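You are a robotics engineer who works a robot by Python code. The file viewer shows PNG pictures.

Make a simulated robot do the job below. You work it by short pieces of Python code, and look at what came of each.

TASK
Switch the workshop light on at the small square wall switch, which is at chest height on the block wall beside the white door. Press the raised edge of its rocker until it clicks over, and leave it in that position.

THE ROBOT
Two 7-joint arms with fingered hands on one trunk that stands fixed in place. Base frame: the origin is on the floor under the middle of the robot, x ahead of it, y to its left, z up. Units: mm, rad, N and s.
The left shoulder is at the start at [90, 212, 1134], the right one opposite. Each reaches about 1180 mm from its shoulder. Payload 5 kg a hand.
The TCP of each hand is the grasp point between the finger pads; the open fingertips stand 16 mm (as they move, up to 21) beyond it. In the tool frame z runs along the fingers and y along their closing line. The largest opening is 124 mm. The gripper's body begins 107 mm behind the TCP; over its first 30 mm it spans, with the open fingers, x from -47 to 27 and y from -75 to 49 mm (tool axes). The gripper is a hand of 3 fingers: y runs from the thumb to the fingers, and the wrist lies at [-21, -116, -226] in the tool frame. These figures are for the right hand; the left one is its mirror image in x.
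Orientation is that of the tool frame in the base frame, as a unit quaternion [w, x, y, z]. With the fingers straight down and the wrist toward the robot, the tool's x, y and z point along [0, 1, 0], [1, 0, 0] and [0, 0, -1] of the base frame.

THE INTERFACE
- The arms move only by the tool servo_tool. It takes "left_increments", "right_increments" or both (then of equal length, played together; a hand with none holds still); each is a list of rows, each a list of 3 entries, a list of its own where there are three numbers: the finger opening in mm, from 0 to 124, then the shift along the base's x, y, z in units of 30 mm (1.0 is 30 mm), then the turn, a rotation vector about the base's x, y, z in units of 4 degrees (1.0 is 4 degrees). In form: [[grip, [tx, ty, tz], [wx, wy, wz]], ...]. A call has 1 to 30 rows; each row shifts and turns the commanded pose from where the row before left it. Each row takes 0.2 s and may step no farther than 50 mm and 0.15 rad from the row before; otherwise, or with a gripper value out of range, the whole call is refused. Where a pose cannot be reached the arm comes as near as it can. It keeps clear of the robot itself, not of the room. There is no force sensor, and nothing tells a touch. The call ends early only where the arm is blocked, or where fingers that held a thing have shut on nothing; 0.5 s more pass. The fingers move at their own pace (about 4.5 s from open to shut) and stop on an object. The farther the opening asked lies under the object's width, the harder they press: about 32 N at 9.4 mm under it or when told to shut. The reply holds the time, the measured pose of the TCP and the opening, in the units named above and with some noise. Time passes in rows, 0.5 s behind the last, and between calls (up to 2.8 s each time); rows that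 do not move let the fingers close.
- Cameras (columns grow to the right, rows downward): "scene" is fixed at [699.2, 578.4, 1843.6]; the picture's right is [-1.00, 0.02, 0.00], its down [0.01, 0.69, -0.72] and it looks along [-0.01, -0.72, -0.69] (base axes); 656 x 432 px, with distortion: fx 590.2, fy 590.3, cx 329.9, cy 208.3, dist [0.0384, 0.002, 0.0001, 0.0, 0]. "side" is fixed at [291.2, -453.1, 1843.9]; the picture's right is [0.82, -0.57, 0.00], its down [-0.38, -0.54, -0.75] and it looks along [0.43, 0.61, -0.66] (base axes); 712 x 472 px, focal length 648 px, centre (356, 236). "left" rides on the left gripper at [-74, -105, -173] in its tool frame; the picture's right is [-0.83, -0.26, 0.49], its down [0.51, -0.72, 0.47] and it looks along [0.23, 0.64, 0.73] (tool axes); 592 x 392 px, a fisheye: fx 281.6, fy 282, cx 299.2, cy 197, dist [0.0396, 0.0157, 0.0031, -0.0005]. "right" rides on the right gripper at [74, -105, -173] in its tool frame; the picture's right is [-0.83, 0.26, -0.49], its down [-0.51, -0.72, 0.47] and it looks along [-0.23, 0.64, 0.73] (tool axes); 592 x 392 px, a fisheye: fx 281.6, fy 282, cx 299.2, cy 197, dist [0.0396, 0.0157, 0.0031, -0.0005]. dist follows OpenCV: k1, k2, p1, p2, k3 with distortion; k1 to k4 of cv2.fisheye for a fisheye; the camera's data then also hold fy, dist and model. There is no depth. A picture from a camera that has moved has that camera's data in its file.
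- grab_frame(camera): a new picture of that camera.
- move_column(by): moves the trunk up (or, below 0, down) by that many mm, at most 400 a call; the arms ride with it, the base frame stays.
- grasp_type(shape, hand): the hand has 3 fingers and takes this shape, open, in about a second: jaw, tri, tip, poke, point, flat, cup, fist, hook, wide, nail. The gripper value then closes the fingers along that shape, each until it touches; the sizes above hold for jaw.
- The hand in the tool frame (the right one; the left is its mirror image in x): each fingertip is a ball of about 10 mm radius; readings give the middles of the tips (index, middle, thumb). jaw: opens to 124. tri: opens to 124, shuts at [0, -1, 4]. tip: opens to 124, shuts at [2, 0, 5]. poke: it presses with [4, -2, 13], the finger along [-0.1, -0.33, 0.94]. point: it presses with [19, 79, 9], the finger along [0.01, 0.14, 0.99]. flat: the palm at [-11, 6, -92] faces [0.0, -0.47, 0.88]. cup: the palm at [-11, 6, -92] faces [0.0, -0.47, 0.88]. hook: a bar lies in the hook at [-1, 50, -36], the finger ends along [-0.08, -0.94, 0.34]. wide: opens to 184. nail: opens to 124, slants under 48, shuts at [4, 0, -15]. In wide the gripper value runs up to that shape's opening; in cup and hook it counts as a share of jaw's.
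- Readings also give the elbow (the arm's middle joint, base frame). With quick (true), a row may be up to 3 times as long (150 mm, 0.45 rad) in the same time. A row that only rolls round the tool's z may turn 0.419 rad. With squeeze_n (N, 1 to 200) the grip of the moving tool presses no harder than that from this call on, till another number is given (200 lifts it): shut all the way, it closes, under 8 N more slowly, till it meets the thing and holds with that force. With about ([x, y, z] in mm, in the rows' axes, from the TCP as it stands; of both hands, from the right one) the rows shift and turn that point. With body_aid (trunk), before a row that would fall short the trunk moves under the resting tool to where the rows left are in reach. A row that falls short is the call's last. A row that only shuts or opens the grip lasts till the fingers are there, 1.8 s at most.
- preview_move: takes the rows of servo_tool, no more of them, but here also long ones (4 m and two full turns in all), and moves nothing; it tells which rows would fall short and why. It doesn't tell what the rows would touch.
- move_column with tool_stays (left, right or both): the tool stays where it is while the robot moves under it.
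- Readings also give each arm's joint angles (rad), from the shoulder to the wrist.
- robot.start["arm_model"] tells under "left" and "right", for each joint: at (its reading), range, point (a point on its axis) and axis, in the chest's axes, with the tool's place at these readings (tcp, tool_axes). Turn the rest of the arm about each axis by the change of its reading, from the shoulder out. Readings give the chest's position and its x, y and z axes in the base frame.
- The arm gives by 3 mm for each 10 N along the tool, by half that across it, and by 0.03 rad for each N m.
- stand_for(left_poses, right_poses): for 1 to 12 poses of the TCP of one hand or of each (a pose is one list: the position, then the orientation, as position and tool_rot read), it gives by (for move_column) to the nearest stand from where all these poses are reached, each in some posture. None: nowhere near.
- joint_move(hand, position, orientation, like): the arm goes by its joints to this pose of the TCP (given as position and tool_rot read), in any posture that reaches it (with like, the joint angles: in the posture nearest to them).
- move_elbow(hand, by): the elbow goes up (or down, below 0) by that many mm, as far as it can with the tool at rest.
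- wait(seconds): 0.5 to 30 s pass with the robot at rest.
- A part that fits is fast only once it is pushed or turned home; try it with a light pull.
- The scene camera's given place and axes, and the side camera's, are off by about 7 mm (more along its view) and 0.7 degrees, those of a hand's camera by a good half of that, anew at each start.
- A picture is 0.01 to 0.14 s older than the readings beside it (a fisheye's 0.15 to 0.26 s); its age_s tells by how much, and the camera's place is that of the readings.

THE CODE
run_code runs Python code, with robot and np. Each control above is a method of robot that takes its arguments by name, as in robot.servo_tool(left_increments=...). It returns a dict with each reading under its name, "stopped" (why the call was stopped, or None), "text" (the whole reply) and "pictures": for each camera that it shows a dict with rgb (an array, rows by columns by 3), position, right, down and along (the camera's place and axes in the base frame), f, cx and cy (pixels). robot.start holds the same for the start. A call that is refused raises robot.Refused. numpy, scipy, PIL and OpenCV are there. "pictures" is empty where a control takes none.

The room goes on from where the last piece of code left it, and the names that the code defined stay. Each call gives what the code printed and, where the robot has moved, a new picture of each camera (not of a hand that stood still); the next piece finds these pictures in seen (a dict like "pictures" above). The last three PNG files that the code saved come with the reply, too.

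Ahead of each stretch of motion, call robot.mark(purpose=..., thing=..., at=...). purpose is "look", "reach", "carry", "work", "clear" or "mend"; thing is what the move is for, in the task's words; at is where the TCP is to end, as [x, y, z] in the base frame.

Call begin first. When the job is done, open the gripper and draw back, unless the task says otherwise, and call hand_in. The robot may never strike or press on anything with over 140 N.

Request:
begin()

```text
The code runs in /workdir/runs/start0.
clock: 0.0
left_position: [560.7, 306.7, 1390.3]
left_tool_rot: [0.0, 0.708, 0.707, 0.0]
left_opening: 123.6
left_shape: jaw
left_fingertips: [[-8.9, 71.1, 4.7], [15.6, 71.3, 5.6], [-0.1, -72.1, 1.3]]
left_joint angles: [0.597, 2.239, 0.702, 1.859, 2.063, -1.382, 0.665]
left_elbow: [112.2, 575.0, 1450.9]
right_position: [553.8, -234.1, 1353.2]
right_tool_rot: [0.0, 0.707, 0.707, 0.0]
right_opening: 123.8
right_shape: jaw
right_fingertips: [[8.9, 71.4, 3.8], [-16.1, 71.6, 5.0], [0.2, -71.9, 2.0]]
right_joint angles: [0.51, 2.269, 0.817, 1.979, -1.117, 1.346, -2.288]
right_elbow: [142.1, -562.2, 1460.3]
trunk travel left (down, up): [-326.0, 238.0]
chest position: [73.0, 1.1, 1145.0]
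chest axes: [[0.8314, 0.0, -0.5556], [0.0, 1.0, 0.0], [0.5556, 0.0, 0.8314]]
at 0 s; pictures: scene, right, left, side
```

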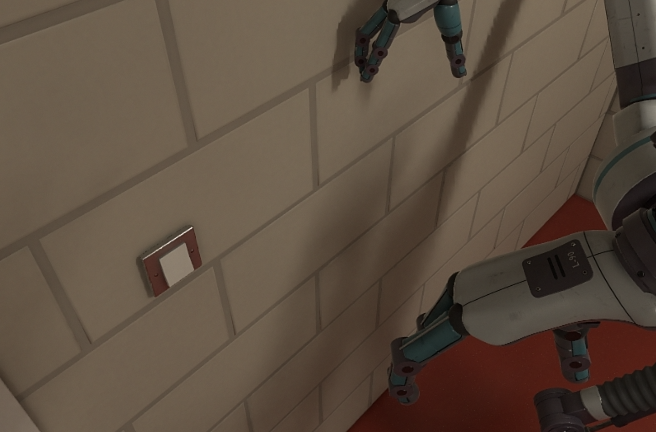

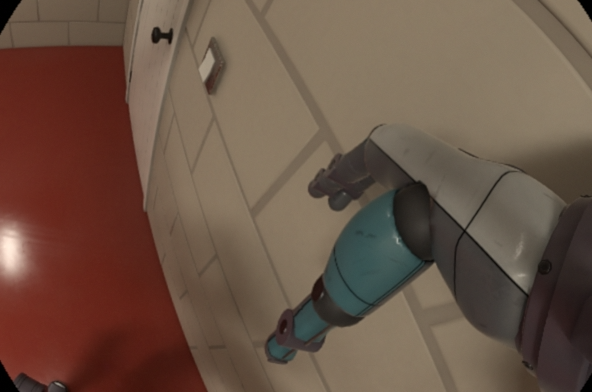

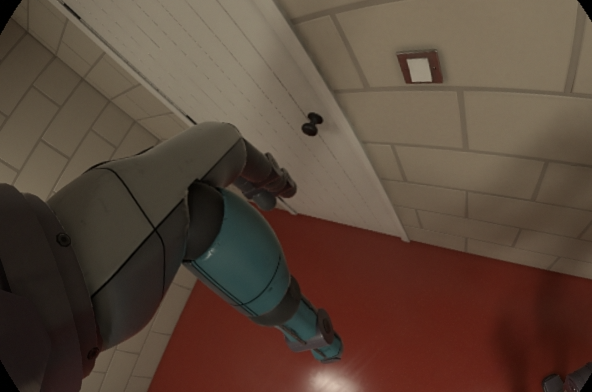

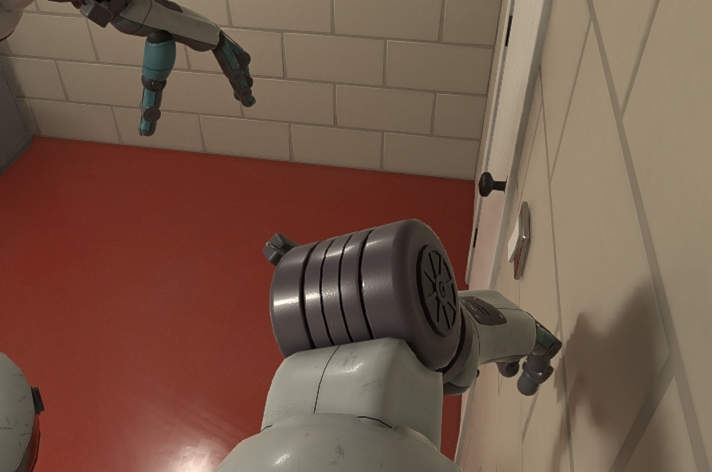

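```python
import cv2, json
from PIL import Image
S=robot.start
print(S.keys())
for k,p in S['pictures'].items():
    print(k,{a:b for a,b in p.items() if a!='rgb'})
print(S['arm_model'])
def crop(p,box,s,name):
    im=Image.fromarray(np.asarray(p['rgb']).astype('uint8')).crop(box)
    im=im.resize((im.width*s,im.height*s),Image.BICUBIC)
    im.save(name)
P=S['pictures']
crop(P['scene'],(125,215,215,305),10,'a.png')
crop(P['left'],(385,35,455,95),12,'b.png')
crop(P['side'],(485,190,555,290),10,'c.png')
```

```text
dict_keys(['stopped', 'text', 'clock', 'left_position', 'left_tool_rot', 'left_opening', 'left_shape', 'left_fingertips', 'left_joint angles', 'left_elbow', 'right_position', 'right_tool_rot', 'right_opening', 'right_shape', 'right_fingertips', 'right_joint angles', 'right_elbow', 'trunk travel left (down, up)', 'chest position', 'chest axes', 'pictures', 'arm_model'])
scene {'position': array([ 699.2,  578.4, 1843.6]), 'right': array([-0.9999,  0.0166,  0.    ]), 'down': array([ 0.0115,  0.6901, -0.7236]), 'along': array([-0.012 , -0.7235, -0.6902]), 'f': 590.2, 'cx': 329.9, 'cy': 208.3, 'fy': 590.3, 'dist': array([0.0384, 0.002 , 0.0001, 0.    , 0.    ]), 'model': 'radial', 'age_s': 0.035}
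right {'position': array([ 449.3, -161.1, 1526.3]), 'right': array([ 0.2619, -0.8298,  0.4928]), 'down': array([-0.7212, -0.5076, -0.4713]), 'along': array([ 0.6412, -0.2321, -0.7314]), 'f': 281.6, 'cx': 299.2, 'cy': 197.0, 'fy': 282.0, 'dist': array([ 0.0396,  0.0157,  0.0031, -0.0005]), 'model': 'fisheye', 'age_s': 0.184}
left {'position': array([ 454.3,  232.8, 1562.3]), 'right': array([-0.2631, -0.8304, -0.4912]), 'down': array([-0.7215,  0.5073, -0.4712]), 'along': array([ 0.6404,  0.2304, -0.7327]), 'f': 281.6, 'cx': 299.2, 'cy': 197.0, 'fy': 282.0, 'dist': array([ 0.0396,  0.0157,  0.0031, -0.0005]), 'model': 'fisheye', 'age_s': 0.186}
side {'position': array([ 291.2, -453.1, 1843.9]), 'right': array([ 0.8203, -0.5719,  0.    ]), 'down': array([-0.3792, -0.5439, -0.7486]), 'along': array([ 0.4281,  0.6141, -0.663 ]), 'f': 648.4, 'cx': 356.0, 'cy': 236.0, 'age_s': 0.045}
{'left': {'at': [0.5969, 2.23996, 0.70145, 1.85808, 2.06298, -1.3823, 0.66514], 'range': [[-1.15192, 2.96706], [-0.40143, 2.56563], [-2.56563, 2.56563], [0.03491, 2.51327], [-2.86234, 2.86234], [-2.00713, 2.00713], [-3.00197, 3.00197]], 'point': [[20.0, 127.9, 0.0], [20.0, 211.7, 0.0], [-30.1, 324.3, 73.6], [-134.4, 572.6, 275.9], [-81.8, 509.9, 396.5], [47.8, 327.8, 597.1], [99.8, 327.8, 579.0]], 'axis': [[0.0, -1.0, 0.0], [0.827, 0.0, 0.5621], [0.3487, -0.7844, -0.513], [0.8706, 0.4738, -0.1328], [-0.4318, 0.6062, -0.6679], [-0.2034, -0.7869, -0.5826], [-0.9441, 0.0, 0.3297]], 'slides': [False, False, False, False, False, False, False], 'tcp': [269.4, 306.5, 474.0], 'tool_axes': [[-0.0001, 1.0, -0.0001], [0.8314, 0.0001, 0.5556], [0.5556, 0.0, -0.8314]]}, 'right': {'at': [0.50981, 2.26875, 0.81734, 1.97955, -1.11701, 1.34495, -2.2876], 'range': [[-1.15192, 2.96706], [-0.40143, 2.56563], [-2.56563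, 2.56563], [0.03491, 2.51327], [-2.86234, 2.86234], [-2.00713, 2.00713], [-3.00197, 3.00197]], 'point': [[20.0, -128.0, 0.0], [20.0, -211.7, 0.0], [-25.0, -321.7, 80.5], [-118.4, -561.4, 297.9], [-64.4, -476.2, 403.1], [62.5, -255.5, 562.5], [114.4, -255.5, 544.4]], 'axis': [[0.0, -1.0, 0.0], [-0.8729, 0.0, -0.488], [-0.3136, -0.7661, 0.561], [-0.8924, 0.4397, 0.1016], [0.4224, 0.7347, 0.5309], [-0.2484, 0.6571, -0.7117], [0.9441, 0.0001, -0.3295]], 'slides': [False, False, False, False, False, False, False], 'tcp': [284.0, -234.2, 439.4], 'tool_axes': [[0.0, 1.0, 0.0001], [0.8314, 0.0, 0.5557], [0.5557, 0.0001, -0.8314]]}}
at 0 s; pictures: a.png, b.png, c.png
```

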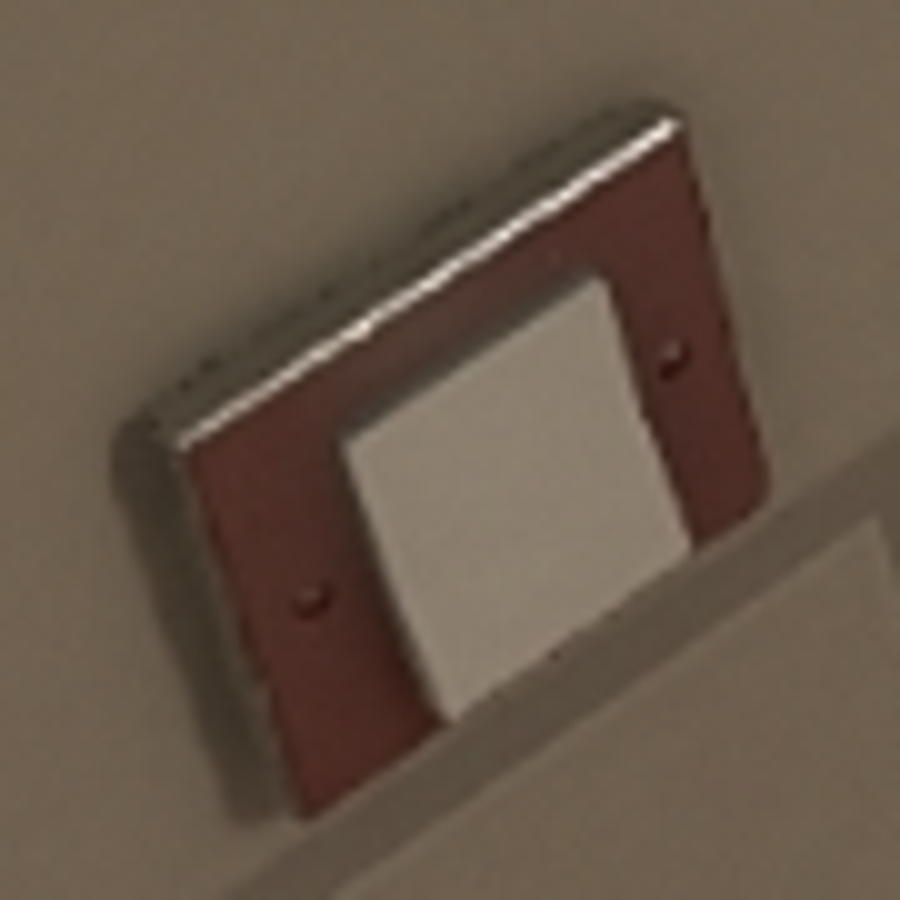

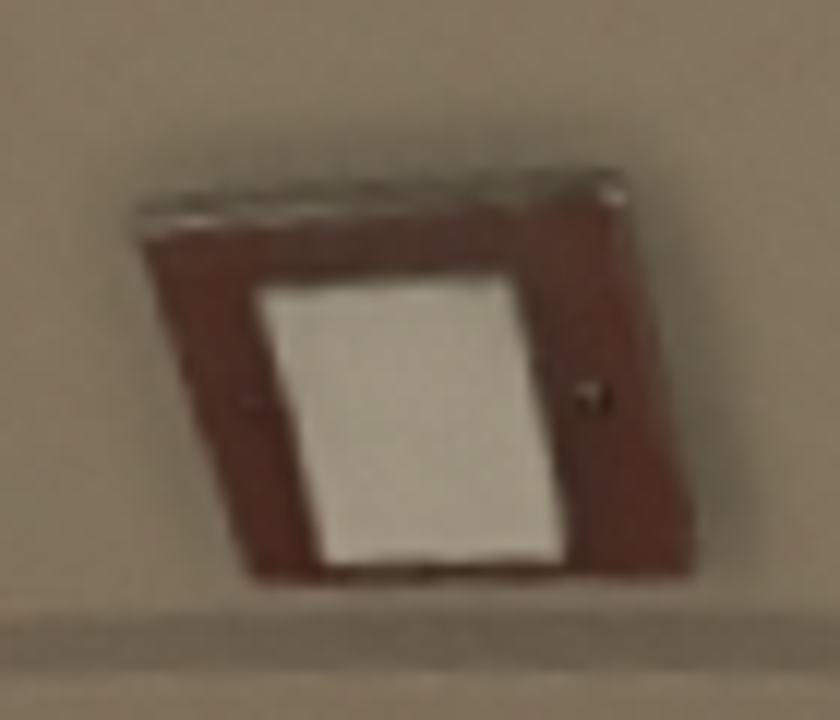

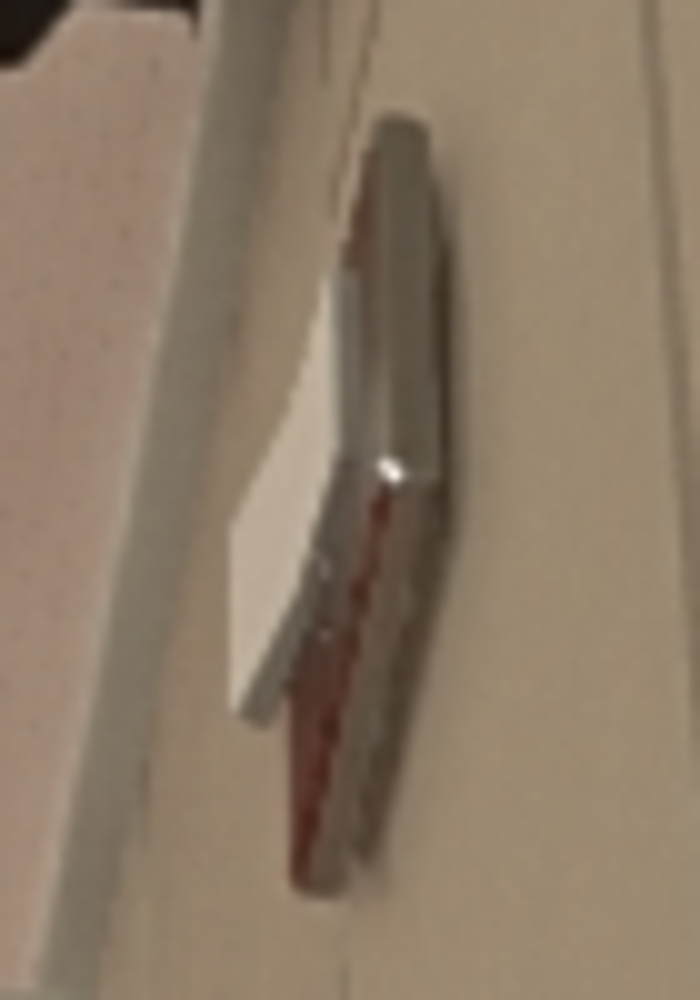

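```python
crop(P['right'],(185,28,245,103),12,'a.png')
from scipy.spatial.transform import Rotation as Rot
from scipy.optimize import least_squares
np.set_printoptions(precision=3,suppress=True,linewidth=150)
def Kof(p): return np.array([[p['f'],0,p['cx']],[0,p.get('fy',p['f']),p['cy']],[0,0,1.]])
def Rof(p):
    M=np.array([p['right'],p['down'],p['along']]); u,s,vt=np.linalg.svd(M); return u@vt
def ray(p,uv):
    uv=np.array(uv,float).reshape(1,1,2)
    m=p.get('model')
    if m=='fisheye': n=cv2.fisheye.undistortPoints(uv,Kof(p),np.array(p['dist'],float))
    else: n=cv2.undistortPoints(uv,Kof(p),np.array(p.get('dist',np.zeros(5)),float))
    d=Rof(p).T@np.array([n[0,0,0],n[0,0,1],1]); return d/np.linalg.norm(d)
def proj(p,X):
    X=np.atleast_2d(np.array(X,float)); c=(X-p['position'])@Rof(p).T
    if p.get('model')=='fisheye': u,_=cv2.fisheye.projectPoints(c.reshape(-1,1,3),np.zeros(3),np.zeros(3),Kof(p),np.array(p['dist'],float))
    else: u,_=cv2.projectPoints(c,np.zeros(3),np.zeros(3),Kof(p),np.array(p.get('dist',np.zeros(5)),float))
    return u.reshape(-1,2)
def tri(obs):
    A=np.zeros((3,3));b=np.zeros(3)
    for p,uv in obs:
        d=ray(p,uv);M=np.eye(3)-np.outer(d,d);A+=M;b+=M@p['position']
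    X=np.linalg.solve(A,b)
    return X,[np.round(proj(p,X)[0]-uv,1) for p,uv in obs]
def px(o,s,u): return np.array(o)+np.array(u)/s-0.5
sc=lambda u:px((125,215),10,u); lf=lambda u:px((385,35),12,u); sd=lambda u:px((485,190),10,u)
O={'rTL':{'scene':sc((343,443)),'left':lf((257,290)),'side':sd((333,268))},
'rTR':{'scene':sc((603,280)),'left':lf((511,277)),'side':sd((341,450))},
'rBL':{'scene':sc((452,724)),'left':lf((326,565)),'side':sd((230,528))},
'rBR':{'scene':sc((694,550)),'left':lf((569,562)),'side':sd((232,715))},
'pTL':{'scene':sc((180,452)),'left':lf((140,240)),'side':sd((378,135))},
'pTR':{'scene':sc((682,127)),'left':lf((620,203)),'side':sd((388,475))},
'pBL':{'scene':sc((300,830)),'left':lf((252,584))},
'pBR':{'scene':sc((775,500)),'left':lf((698,578)),'side':sd((295,893))}}
X={}
for k,o in O.items():
    X[k],e=tri([(P[c],u) for c,u in o.items()]); print(k,X[k],e)
```

```text
rTL [ 926.791   25.375 1216.491] [array([2.2, 2.8]), array([ 0.3, -1. ]), array([ 1.8, -1.1])]
rTR [ 895.897   -5.807 1216.508] [array([2. , 2.5]), array([-0.1, -1.3]), array([ 1.5, -0.5])]
rBL [ 921.265   30.763 1161.068] [array([1.9, 2.6]), array([ 0.2, -1.3]), array([ 1.2, -0.5])]
rBR [ 890.293   -0.898 1161.435] [array([2.2, 2.8]), array([-0.1, -1.7]), array([ 1.3, -0.2])]
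pTL [ 944.71    35.988 1226.396] [array([2.5, 3.2]), array([ 0. , -1.4]), array([ 1.7, -0.8])]
pTR [ 884.805  -22.934 1228.97 ] [array([2.3, 3.1]), array([-0.2, -2. ]), array([ 1.4, -0.1])]
pBL [ 948.024   34.552 1143.09 ] [array([0.6, 2. ]), array([ 0.4, -1.3])]
pBR [ 884.2    -23.648 1146.458] [array([1.8, 2.7]), array([ 0.3, -1.4]), array([ 1.4, -0.7])]
at 0 s; pictures: a.png
```

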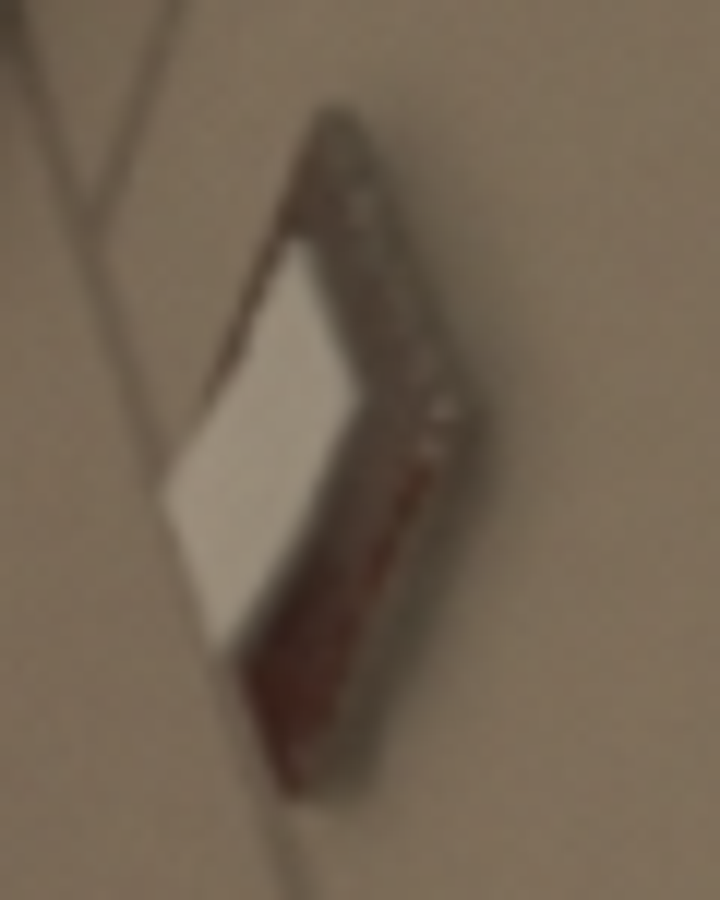

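```python
rt=lambda u:px((185,28),12,u)
O['rTL']['right']=rt((298,235));O['rTR']['right']=rt((362,397));O['rBL']['right']=rt((162,495));O['rBR']['right']=rt((220,662));O['pBR']['right']=rt((292,808))
keys=list(O);cams=['scene','side','left','right']
def pert(p,d):
    q=dict(p);R=Rot.from_rotvec(d[3:]).as_matrix()
    q['position']=p['position']+d[:3]
    for a in('right','down','along'):q[a]=R@p[a]
    return q
def res(v):
    r=[];C={}
    for i,c in enumerate(cams):
        d=v[i*6:i*6+6];k=1 if i<2 else .55
        C[c]=pert(P[c],d);r+=list(d[:3]/(5*k))+list(d[3:]/(0.008*k))
    for j,k in enumerate(keys):
        for c,u in O[k].items(): r+=list((proj(C[c],v[24+3*j:27+3*j])[0]-u)/0.4)
    return np.array(r)
s=least_squares(res,np.r_[np.zeros(24),np.concatenate([X[k] for k in keys])],x_scale='jac')
print(s.cost,s.x[:24].reshape(4,6));X2=dict(zip(keys,s.x[24:].reshape(-1,3)));print(X2)
# wall direction from long horizontal mortar lines
for c,a,b in [('scene',(0,256),(330,73)),('scene',(20,398),(600,8)),('left',(335,91),(590,96)),('left',(410,241),(590,279))]:
    n=np.cross(ray(P[c],a),ray(P[c],b));d=np.cross(n,[0,0,1]);print(c,np.degrees(np.arctan(d[1]/d[0])))
def q2R(q): return Rot.from_quat([q[1],q[2],q[3],q[0]])
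def R2q(R): q=R.as_quat(); return [q[3],q[0],q[1],q[2]]
def rows(p0,R0,p1,R1,n,g,ease=True):
    t=np.linspace(0,1,n+1)
    if ease: t=0.35*t+0.65*(3*t**2-2*t**3)
    w=(R1*R0.inv()).as_rotvec();d=np.array(p1)-np.array(p0)
    return [[g,list(d*k/30),list(np.degrees(w)*k/4)] for k in np.diff(t)]
nin=np.array([1,-1,0])/2**.5;up=np.array([0,0,1.])
def ori(pitch,yaw=0):
    z=Rot.from_rotvec(up*np.radians(yaw)).apply(nin);x=np.cross(up,z)
    return Rot.from_rotvec(x*np.radians(pitch))*Rot.from_matrix(np.c_[x,up,z])
B=(X2['rBL']+X2['rBR'])/2;T=(X2['rTL']+X2['rTR'])/2
tgt=B+(T-B)*9/56;print(tgt)
for pitch in(0,10):
    R1=ori(pitch);p1=tgt-nin*80-R1.apply([-4,-2,13])
    print(p1,R2q(R1))
    print(robot.preview_move(left_increments=rows(S['left_position'],q2R(S['left_tool_rot']),p1,R1,18,124))['text'])
```

```text
9.921243323488437 [[-0.463  0.258 -2.62   0.003 -0.001 -0.002]
 [-1.83  -3.119  1.751  0.001 -0.002 -0.004]
 [ 1.161 -0.993  1.783 -0.003 -0.001  0.001]
 [-0.467  1.858 -1.52   0.001  0.002  0.002]]
{'rTL': array([ 929.425,   24.051, 1215.568]), 'rTR': array([ 898.517,   -7.122, 1215.525]), 'rBL': array([ 924.023,   29.415, 1159.78 ]), 'rBR': array([ 893.041,   -2.268, 1160.127]), 'pTL': array([ 947.461,   34.551, 1225.605]), 'pTR': array([ 887.334,  -24.309, 1228.224]), 'pBL': array([ 947.798,   35.761, 1144.12 ]), 'pBR': array([ 886.816,  -25.196, 1145.108])}
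scene 45.83613104262145
scene 44.25198840764711
left 44.85536622637991
left 45.3972902692626
[ 909.406   12.752 1168.888]
[ 846.474   81.342 1170.888] [np.float64(0.6532814824381883), np.float64(0.6532814824381883), np.float64(0.2705980500730985), np.float64(0.2705980500730985)]
every row is in reach
left fingertips at the last pose, as now bent (base frame): [[843.0, 72.0, 1242.0], [861.0, 89.0, 1242.0], [848.0, 80.0, 1099.0]]
[ 846.859   80.956 1173.115] [np.float64(0.5938583163412475), np.float64(0.7077327819916305), np.float64(0.2931525168369743), np.float64(0.2459841687565965)]
every row is in reach
left fingertips at the last pose, as now bent (base frame): [[852.0, 63.0, 1242.0], [871.0, 80.0, 1242.0], [840.0, 88.0, 1102.0]]
at 0 s; pictures: scene, side
```

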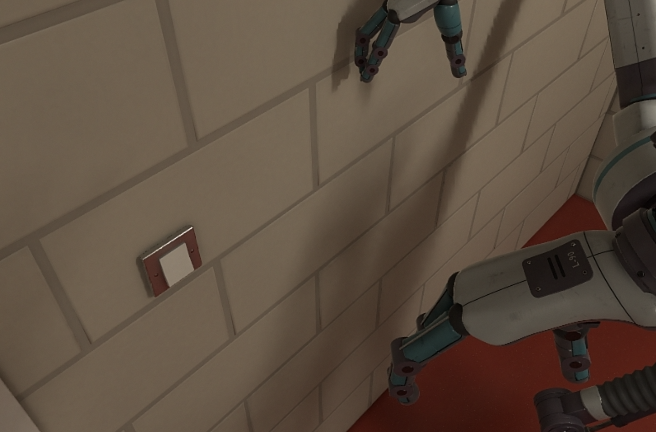

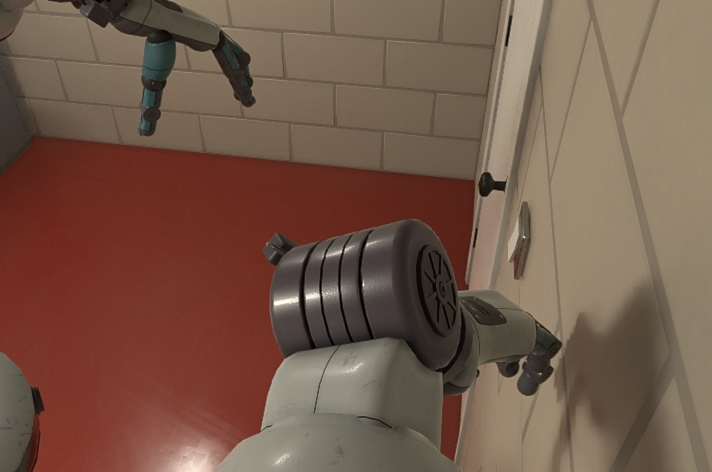

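```python
R1=ori(0);p1=tgt-nin*60-R1.apply([-4,-2,13])
robot.mark(purpose="reach",thing="raised edge of the wall switch's rocker",at=[float(v) for v in p1])
r=robot.grasp_type(shape="poke",hand="left");print(r['text'])
```

```text
clock: 1.6
left_position: [560.4, 306.8, 1390.4]
left_tool_rot: [0.0, 0.708, 0.707, 0.0]
left_opening: 0.0
left_shape: poke
left_fingertips: [[-2.9, 8.5, 6.4], [12.8, -3.7, -51.1], [-14.2, -1.5, -44.0]]
left_joint angles: [0.597, 2.239, 0.702, 1.859, 2.063, -1.382, 0.665]
left_elbow: [113.0, 572.4, 1451.2]
right_position: [553.6, -234.0, 1353.3]
right_tool_rot: [0.0, 0.707, 0.707, 0.0]
right_opening: 123.8
right_shape: jaw
right_fingertips: [[8.9, 71.4, 3.8], [-16.1, 71.6, 5.0], [0.2, -71.9, 2.0]]
right_joint angles: [0.51, 2.269, 0.817, 1.979, -1.117, 1.346, -2.288]
right_elbow: [142.1, -562.2, 1460.3]
trunk travel left (down, up): [-326.0, 238.0]
chest position: [72.9, 1.1, 1145.0]
chest axes: [[0.8315, 0.0, -0.5555], [0.0, 1.0, 0.0], [0.5555, 0.0, 0.8315]]
at 2 s; pictures: scene, left, side
```

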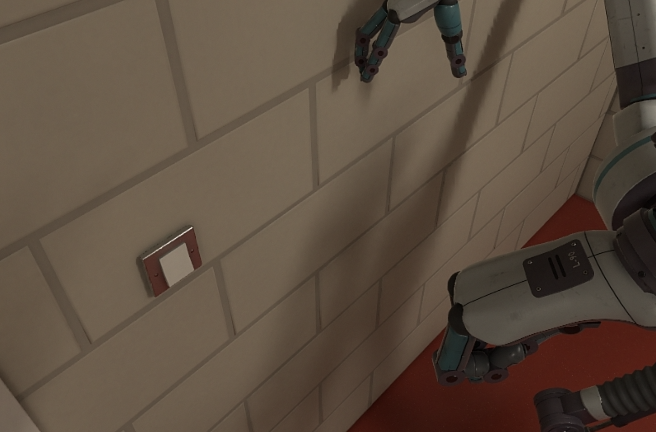

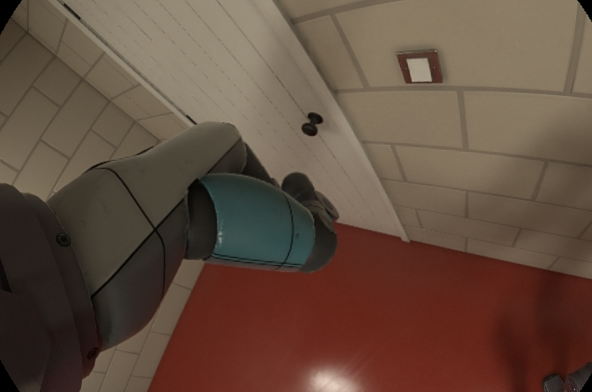

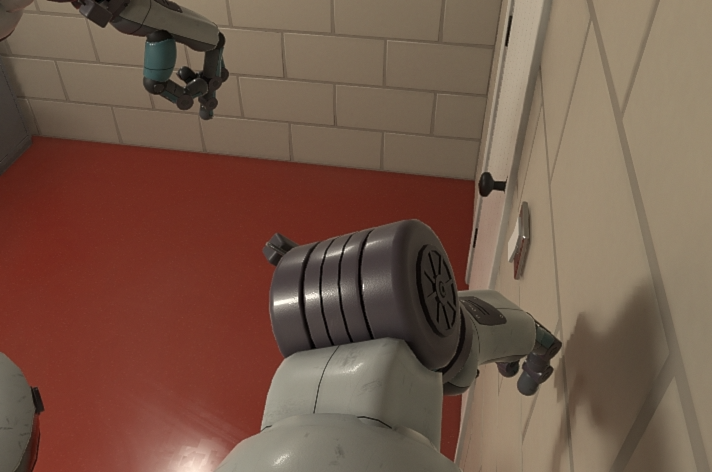

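```python
tipT=np.array([-3,4,14.5])
tgt=B+(T-B)*10/56
p1=tgt-nin*50-R1.apply(tipT)
rw=rows(r['left_position'],q2R(r['left_tool_rot']),p1,R1,17,0)
pv=robot.preview_move(left_increments=rw+rows(p1,R1,p1+nin*62,R1,5,0));print(pv['text'])
if 'every row is in reach' in pv['text']:
    robot.mark(purpose="reach",thing="raised edge of the wall switch's rocker",at=[float(v) for v in p1])
    r=robot.servo_tool(left_increments=rw);print(p1,r['text'])
```

```text
every row is in reach
left fingertips at the last pose, as now bent (base frame): [[912.0, 10.0, 1174.0], [883.0, 62.0, 1161.0], [869.0, 38.0, 1164.0]]
[ 866.016   60.391 1165.881] clock: 5.9
left_position: [865.9, 60.0, 1164.2]
left_tool_rot: [0.652, 0.655, 0.271, 0.269]
left_opening: 0.0
left_shape: poke
left_fingertips: [[-4.0, 1.4, 3.8], [12.6, -4.6, -55.2], [-7.9, -4.2, -49.7]]
left_joint angles: [-0.852, 2.292, 1.225, 1.777, -1.414, -0.909, 2.993]
left_elbow: [430.8, 550.8, 1166.8]
right_position: [553.4, -234.3, 1353.3]
right_tool_rot: [0.0, 0.707, 0.707, 0.0]
right_opening: 123.8
right_shape: jaw
right_fingertips: [[8.9, 71.4, 3.8], [-16.1, 71.6, 5.0], [0.2, -71.9, 2.0]]
right_joint angles: [0.513, 2.271, 0.82, 1.974, -1.114, 1.349, -2.292]
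right_elbow: [142.7, -560.5, 1457.4]
left joints allow a turn about the tool's z of: [2.618, -1.745]
trunk travel left (down, up): [-326.0, 238.0]
chest position: [74.3, 1.2, 1142.0]
chest axes: [[0.83, 0.0, -0.5578], [0.0001, 1.0, 0.0], [0.5578, -0.0001, 0.83]]
at 6 s; pictures: scene, left, side
```

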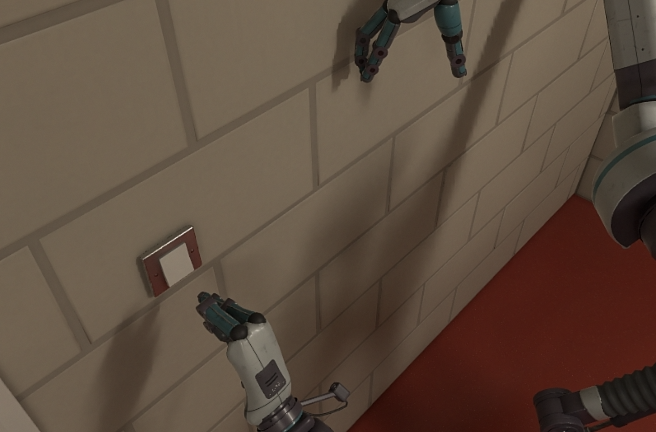

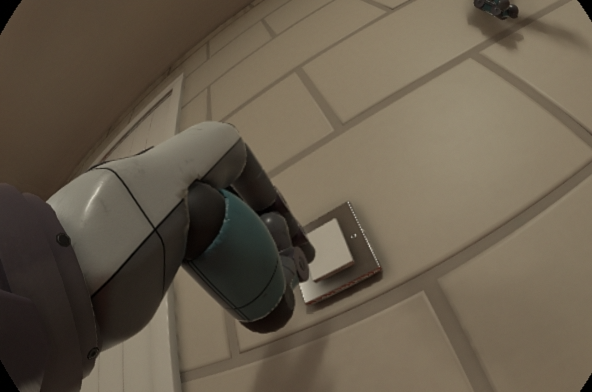

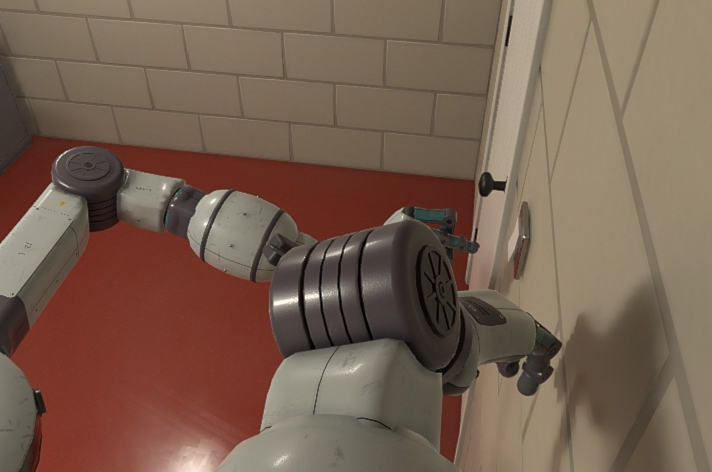

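```python
Q=dict(seen)
C={c:pert(P[c],s.x[i*6:i*6+6]) for i,c in enumerate(cams)}
tipc=np.array(r['left_position'])+q2R(r['left_tool_rot']).apply(r['left_fingertips'][0])
print(tipc)
def ov(p,cam,box,sc_,name,pts):
    im=Image.fromarray(np.asarray(p['rgb']).astype('uint8')).crop(box)
    im=np.array(im.resize((im.width*sc_,im.height*sc_),Image.BICUBIC))
    im=(255*(im/255.)**0.7).astype('uint8')
    for u in proj(cam,pts):
        v=(u+0.5-box[:2])*sc_;cv2.circle(im,(int(v[0]),int(v[1])),3,(0,255,0),-1)
    Image.fromarray(im).save(name)
pts=list(X2.values())+[tipc,tgt]
ov(Q['left'],Q['left'],(270,190,395,320),8,'a.png',pts)
ov(Q['side'],C['side'],(440,190,540,290),10,'b.png',pts)
ov(Q['scene'],C['scene'],(130,215,250,335),8,'c.png',pts)
```

```text
[ 865.755   54.481 1165.585]
at 6 s; pictures: a.png, b.png, c.png
```

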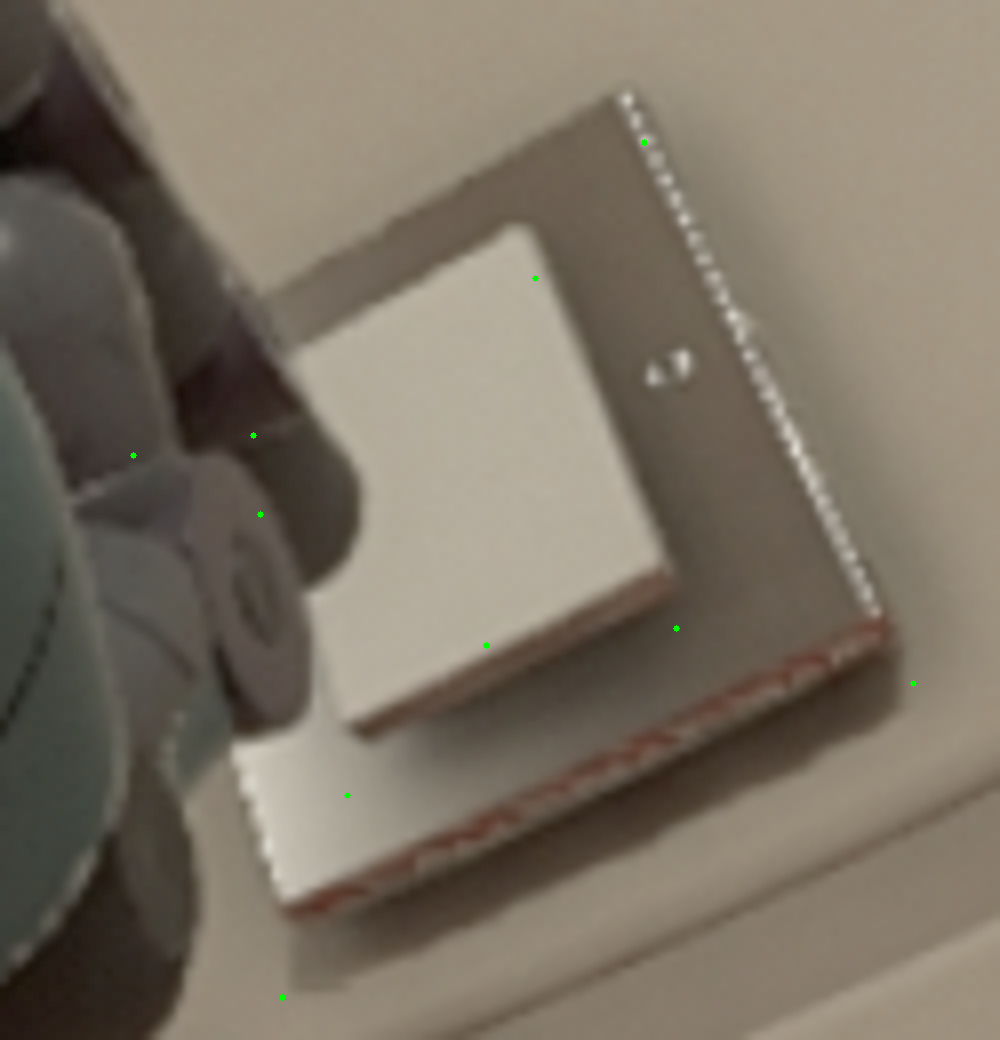

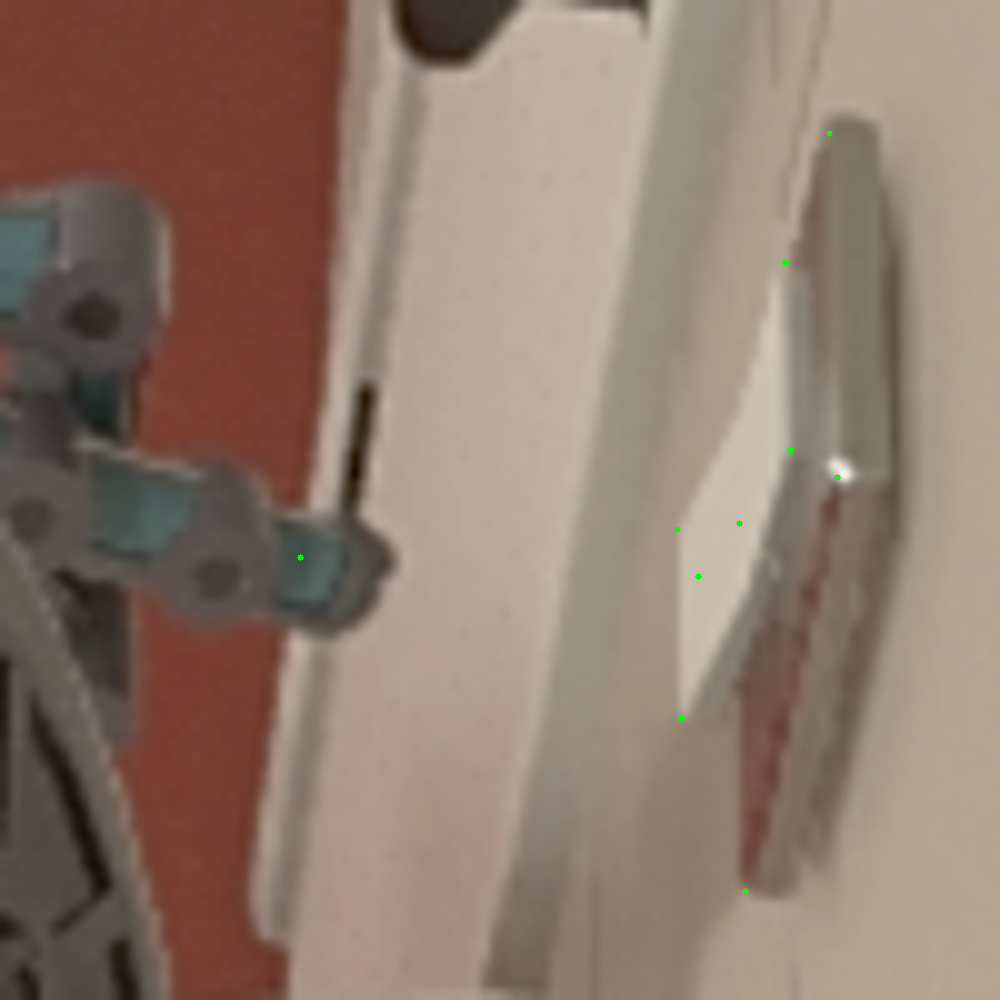

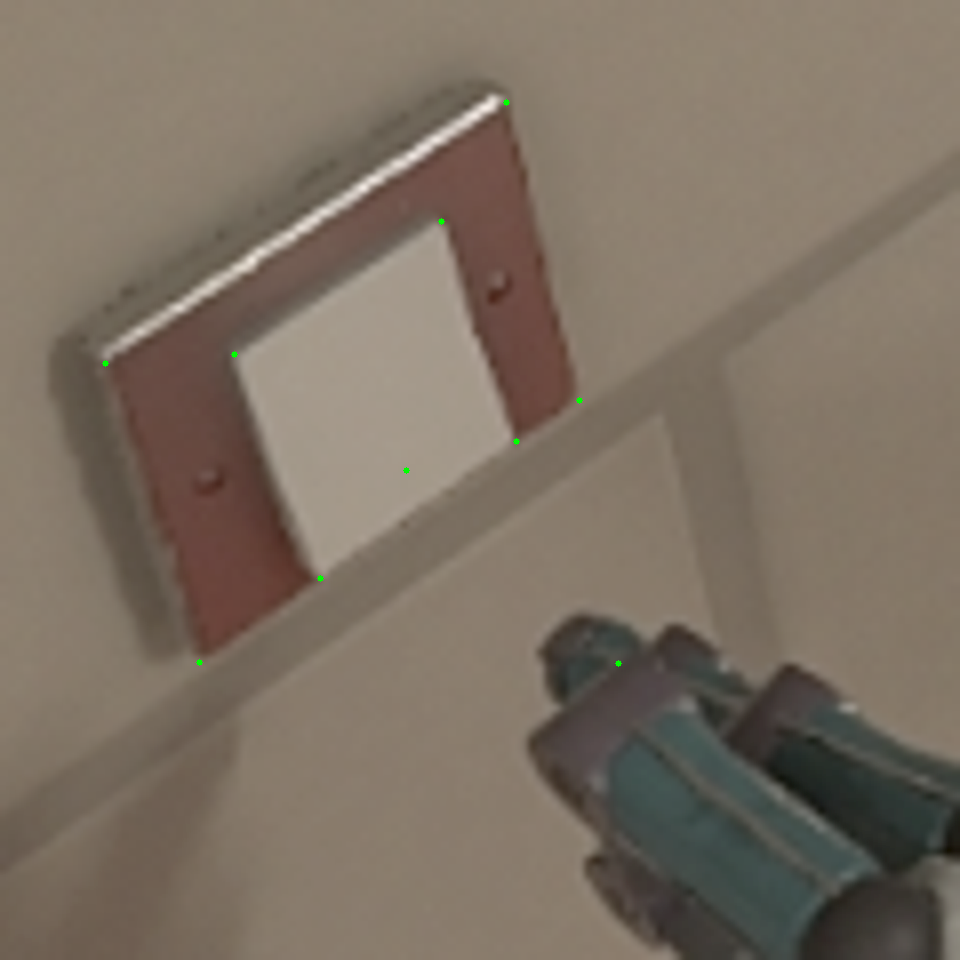

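```python
l2=lambda u:px((270,190),8,u)
for k,u in {'rTR':(526,220),'rBR':(668,562),'rBL':(344,722),'pTR':(620,88),'pBR':(882,618),'pBL':(284,910)}.items(): O[k]['left2']=l2(u)
tipobs={'side':px((440,190),10,(322,572)),'scene':px((130,215),8,(597,665)),'left2':l2((262,495))}
def camsof(v):
    C={c:pert(P[c],v[i*6:i*6+6]) for i,c in enumerate(cams)}
    M=Rof(Q['left']).T@Rof(P['left']);d=v[12:18]
    C['left2']=pert(Q['left'],np.r_[M@d[:3],M@d[3:]]+v[-6:])
    return C
def res2(v):
    r_=[];C=camsof(v)
    for i,c in enumerate(cams):
        d=v[i*6:i*6+6];k=1 if i<2 else .55
        r_+=list(d[:3]/(5*k))+list(d[3:]/(0.008*k))
    r_+=list(v[-6:-3]/0.5)+list(v[-3:]/0.002)
    for j,k in enumerate(keys):
        for c,u in O[k].items(): r_+=list((proj(C[c],v[24+3*j:27+3*j])[0]-u)/(0.4 if k[0]=='r' else 1))
    for c,u in tipobs.items(): r_+=list((proj(C[c],tipc)[0]-u)/1.5)
    return np.array(r_)
s2=least_squares(res2,np.r_[s.x,np.zeros(6)],x_scale='jac')
print(s2.cost,s2.x[:24].reshape(4,6));X3=dict(zip(keys,s2.x[24:-6].reshape(-1,3)))
C=camsof(s2.x)
al=np.cross(up,nin)
for k,x in X3.items(): print(k,x,'rel. to tip centre (left,up,in):',np.array([al,up,nin])@(x-tipc))
cov=np.linalg.inv(s2.jac.T@s2.jac);print(np.sqrt(np.diag(cov))[24:36])
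```

```text
14.132973719509387 [[-1.557 -0.807 -1.511  0.002  0.002 -0.004]
 [-1.605 -0.834  3.024  0.001 -0.001 -0.001]
 [-3.368 -0.131  3.758 -0.004 -0.003  0.   ]
 [-0.893  3.413 -0.881  0.002  0.001  0.004]]
rTL [ 923.648   25.156 1219.974] rel. to tip centre (left,up,in): [20.201 54.389 61.673]
rTR [ 892.845   -5.812 1220.11 ] rel. to tip centre (left,up,in): [-23.478  54.525  61.79 ]
rBL [ 917.98    30.325 1164.776] rel. to tip centre (left,up,in): [19.848 -0.809 54.01 ]
rBR [ 887.553   -1.207 1164.629] rel. to tip centre (left,up,in): [-23.964  -0.956  54.791]
pTL [ 941.562   35.686 1230.033] rel. to tip centre (left,up,in): [40.314 64.448 66.894]
pTR [ 881.951  -22.106 1233.129] rel. to tip centre (left,up,in): [-42.703  67.544  65.608]
pBL [ 940.781   36.396 1150.357] rel. to tip centre (left,up,in): [ 40.264 -15.228  65.839]
pBR [ 881.876  -22.95  1150.101] rel. to tip centre (left,up,in): [-43.352 -15.484  66.151]
[1.15  1.126 1.203 0.995 1.075 1.135 1.138 1.056 1.111 1.046 1.1   1.094]
at 6 s; pictures: none, as the robot has not moved
```

```python
steps=[(9,3.5,-.6),(13,4,-.8),(10,2,-.4),(6,.5,0),(4,0,0),(3,0,0),(2,0,0),(2,0,0),(1.5,0,0),(1.5,0,0)]
D=[nin*a+up*b+al*c for a,b,c in steps]
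p0=np.array(r['left_position']);p2=p0+sum(D)
rw=[[0,[float(v) for v in d/30],[0,0,0]] for d in D]
pv=robot.preview_move(left_increments=rw);print(pv['text'])
if 'every row is in reach' in pv['text']:
    robot.mark(purpose="work",thing="raised edge of the wall switch's rocker",at=[float(v) for v in p2])
    r=robot.servo_tool(left_increments=rw);print(p2,r['text'])
    g=lambda c:robot.grab_frame(camera=c)['pictures'][c]
    crop(g('side'),(465,190,555,290),10,'a.png');crop(g('left'),(250,150,400,310),6,'b.png')
```

```text
every row is in reach
left fingertips at the last pose, as now bent (base frame): [[902.0, 16.0, 1177.0], [871.0, 71.0, 1171.0], [861.0, 52.0, 1171.0]]
[ 901.397   21.958 1174.2  ] clock: 8.2
left_position: [898.7, 24.2, 1176.3]
left_tool_rot: [0.653, 0.654, 0.27, 0.27]
left_opening: 0.0
left_shape: poke
left_fingertips: [[-4.1, -0.8, 2.8], [12.6, -4.6, -55.2], [-7.9, -4.2, -49.7]]
left_joint angles: [-0.848, 2.393, 1.237, 1.676, -1.381, -0.904, 3.0]
left_elbow: [462.2, 513.0, 1167.0]
right_position: [552.2, -233.3, 1353.8]
right_tool_rot: [0.001, 0.707, 0.707, 0.001]
right_opening: 123.8
right_shape: jaw
right_fingertips: [[8.9, 71.4, 3.8], [-16.1, 71.6, 5.0], [0.2, -71.9, 2.0]]
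right_joint angles: [0.513, 2.271, 0.82, 1.974, -1.114, 1.349, -2.292]
right_elbow: [142.7, -560.5, 1457.4]
left joints allow a turn about the tool's z of: [2.269, -1.92]
trunk travel left (down, up): [-326.0, 238.0]
chest position: [73.2, 0.5, 1142.5]
chest axes: [[0.8304, -0.0003, -0.5572], [0.0, 1.0, -0.0005], [0.5572, 0.0004, 0.8304]]
at 8 s; pictures: scene, left, side, a.png, b.png
```

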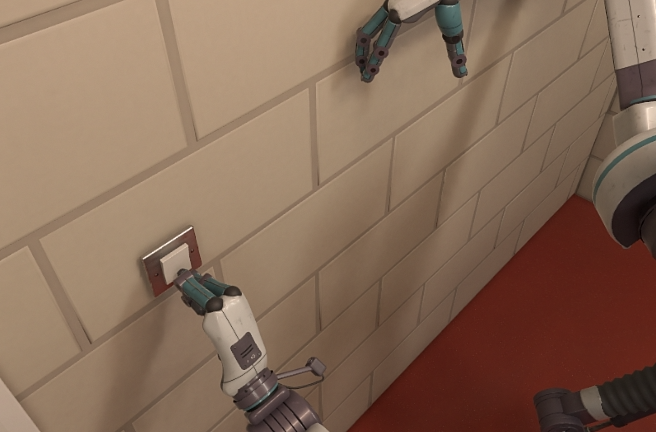

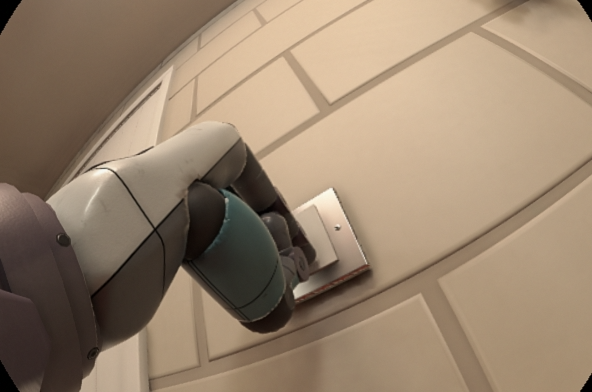

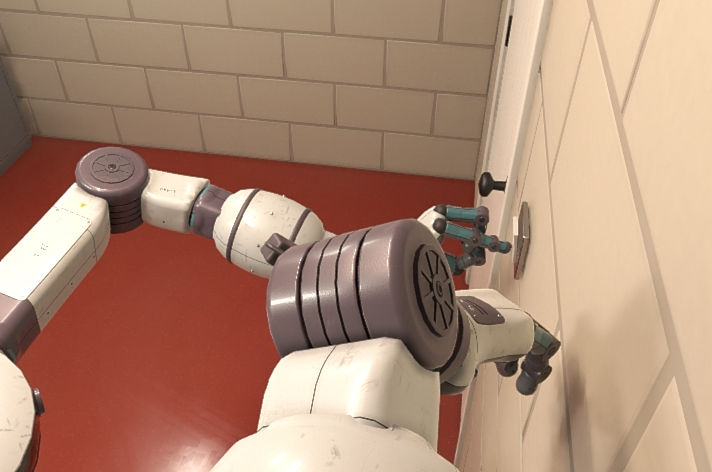

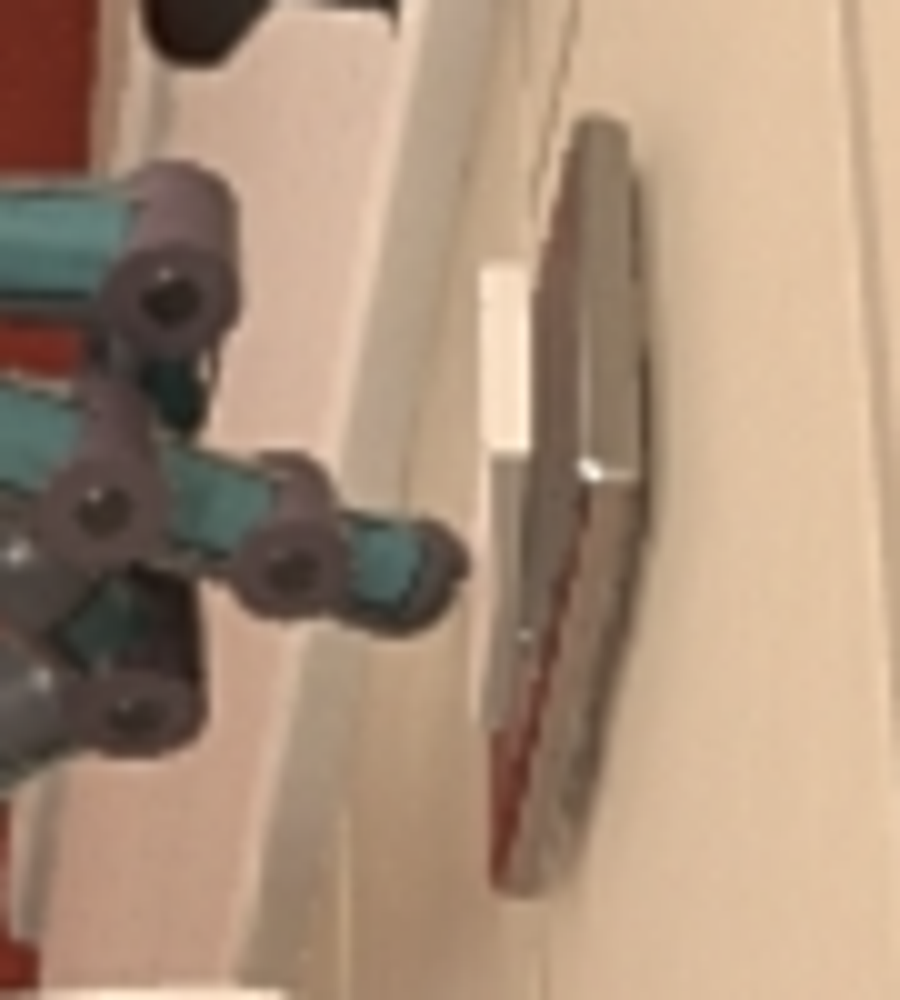

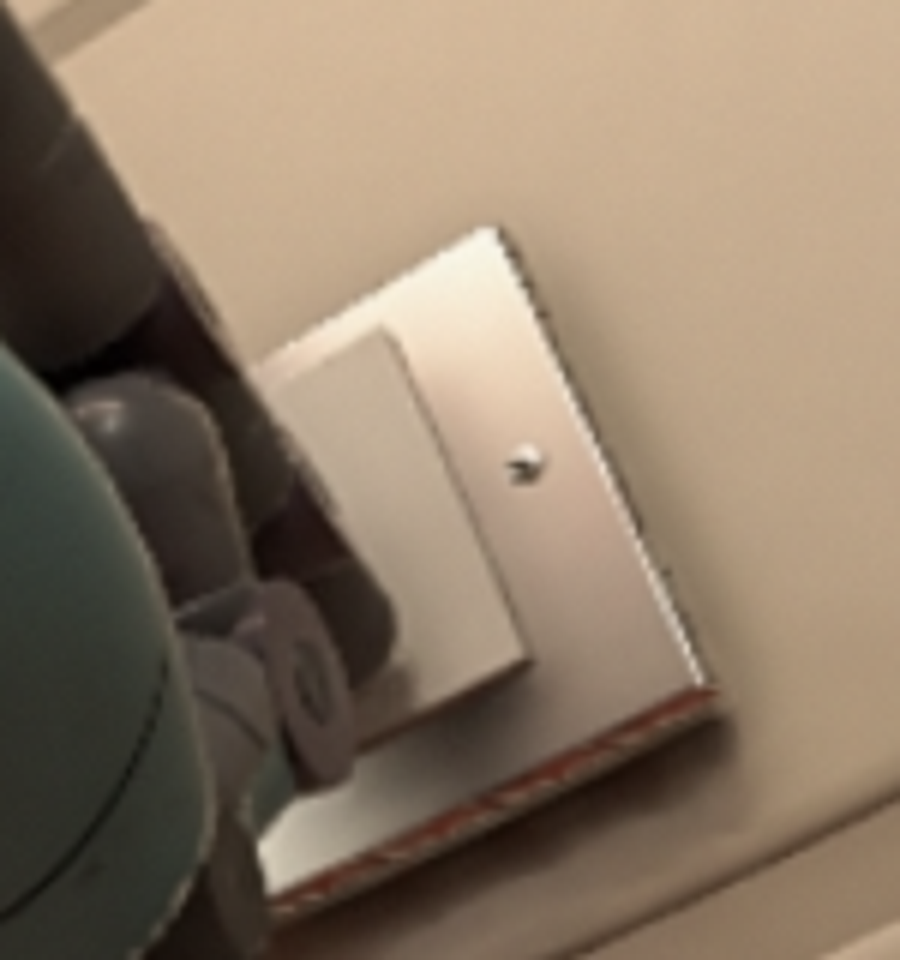

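```python
p0=np.array(r['left_position']);p3=p0-nin*150
rw=rows(p0,R1,p3,R1,7,0)
for w in rw[2:]: w[0]=124
pv=robot.preview_move(left_increments=rw);print(pv['text'])
if 'every row is in reach' in pv['text']:
    robot.mark(purpose="clear",thing="wall switch",at=[float(v) for v in p3])
    r=robot.servo_tool(left_increments=rw);print(p3,r['text'])
    crop(g('side'),(465,190,555,290),8,'a.png');crop(g('scene'),(125,215,215,305),8,'b.png')
```

```text
every row is in reach
left fingertips at the last pose, as now bent (base frame): [[794.0, 123.0, 1174.0], [765.0, 177.0, 1171.0], [754.0, 158.0, 1171.0]]
[ 792.634  130.266 1176.3  ] clock: 10.2
left_position: [796.6, 126.8, 1174.5]
left_tool_rot: [0.653, 0.654, 0.271, 0.269]
left_opening: 0.0
left_shape: poke
left_fingertips: [[-4.9, 1.9, 4.6], [12.6, -4.6, -55.2], [-7.9, -4.2, -49.7]]
left_joint angles: [-0.859, 2.077, 1.253, 1.96, -1.485, -0.864, 3.011]
left_elbow: [350.7, 609.9, 1155.4]
right_position: [554.2, -234.1, 1353.3]
right_tool_rot: [0.0, 0.707, 0.707, 0.0]
right_opening: 123.8
right_shape: jaw
right_fingertips: [[8.9, 71.4, 3.8], [-16.1, 71.6, 5.0], [0.2, -71.9, 2.0]]
right_joint angles: [0.51, 2.269, 0.819, 1.979, -1.117, 1.346, -2.288]
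right_elbow: [141.2, -562.4, 1460.0]
left joints allow a turn about the tool's z of: [2.967, -1.745]
trunk travel left (down, up): [-326.0, 238.0]
chest position: [72.3, -0.8, 1144.6]
chest axes: [[0.831, 0.0002, -0.5563], [-0.0001, 1.0, 0.0002], [0.5563, -0.0001, 0.831]]
at 10 s; pictures: scene, left, side, a.png, b.png
```

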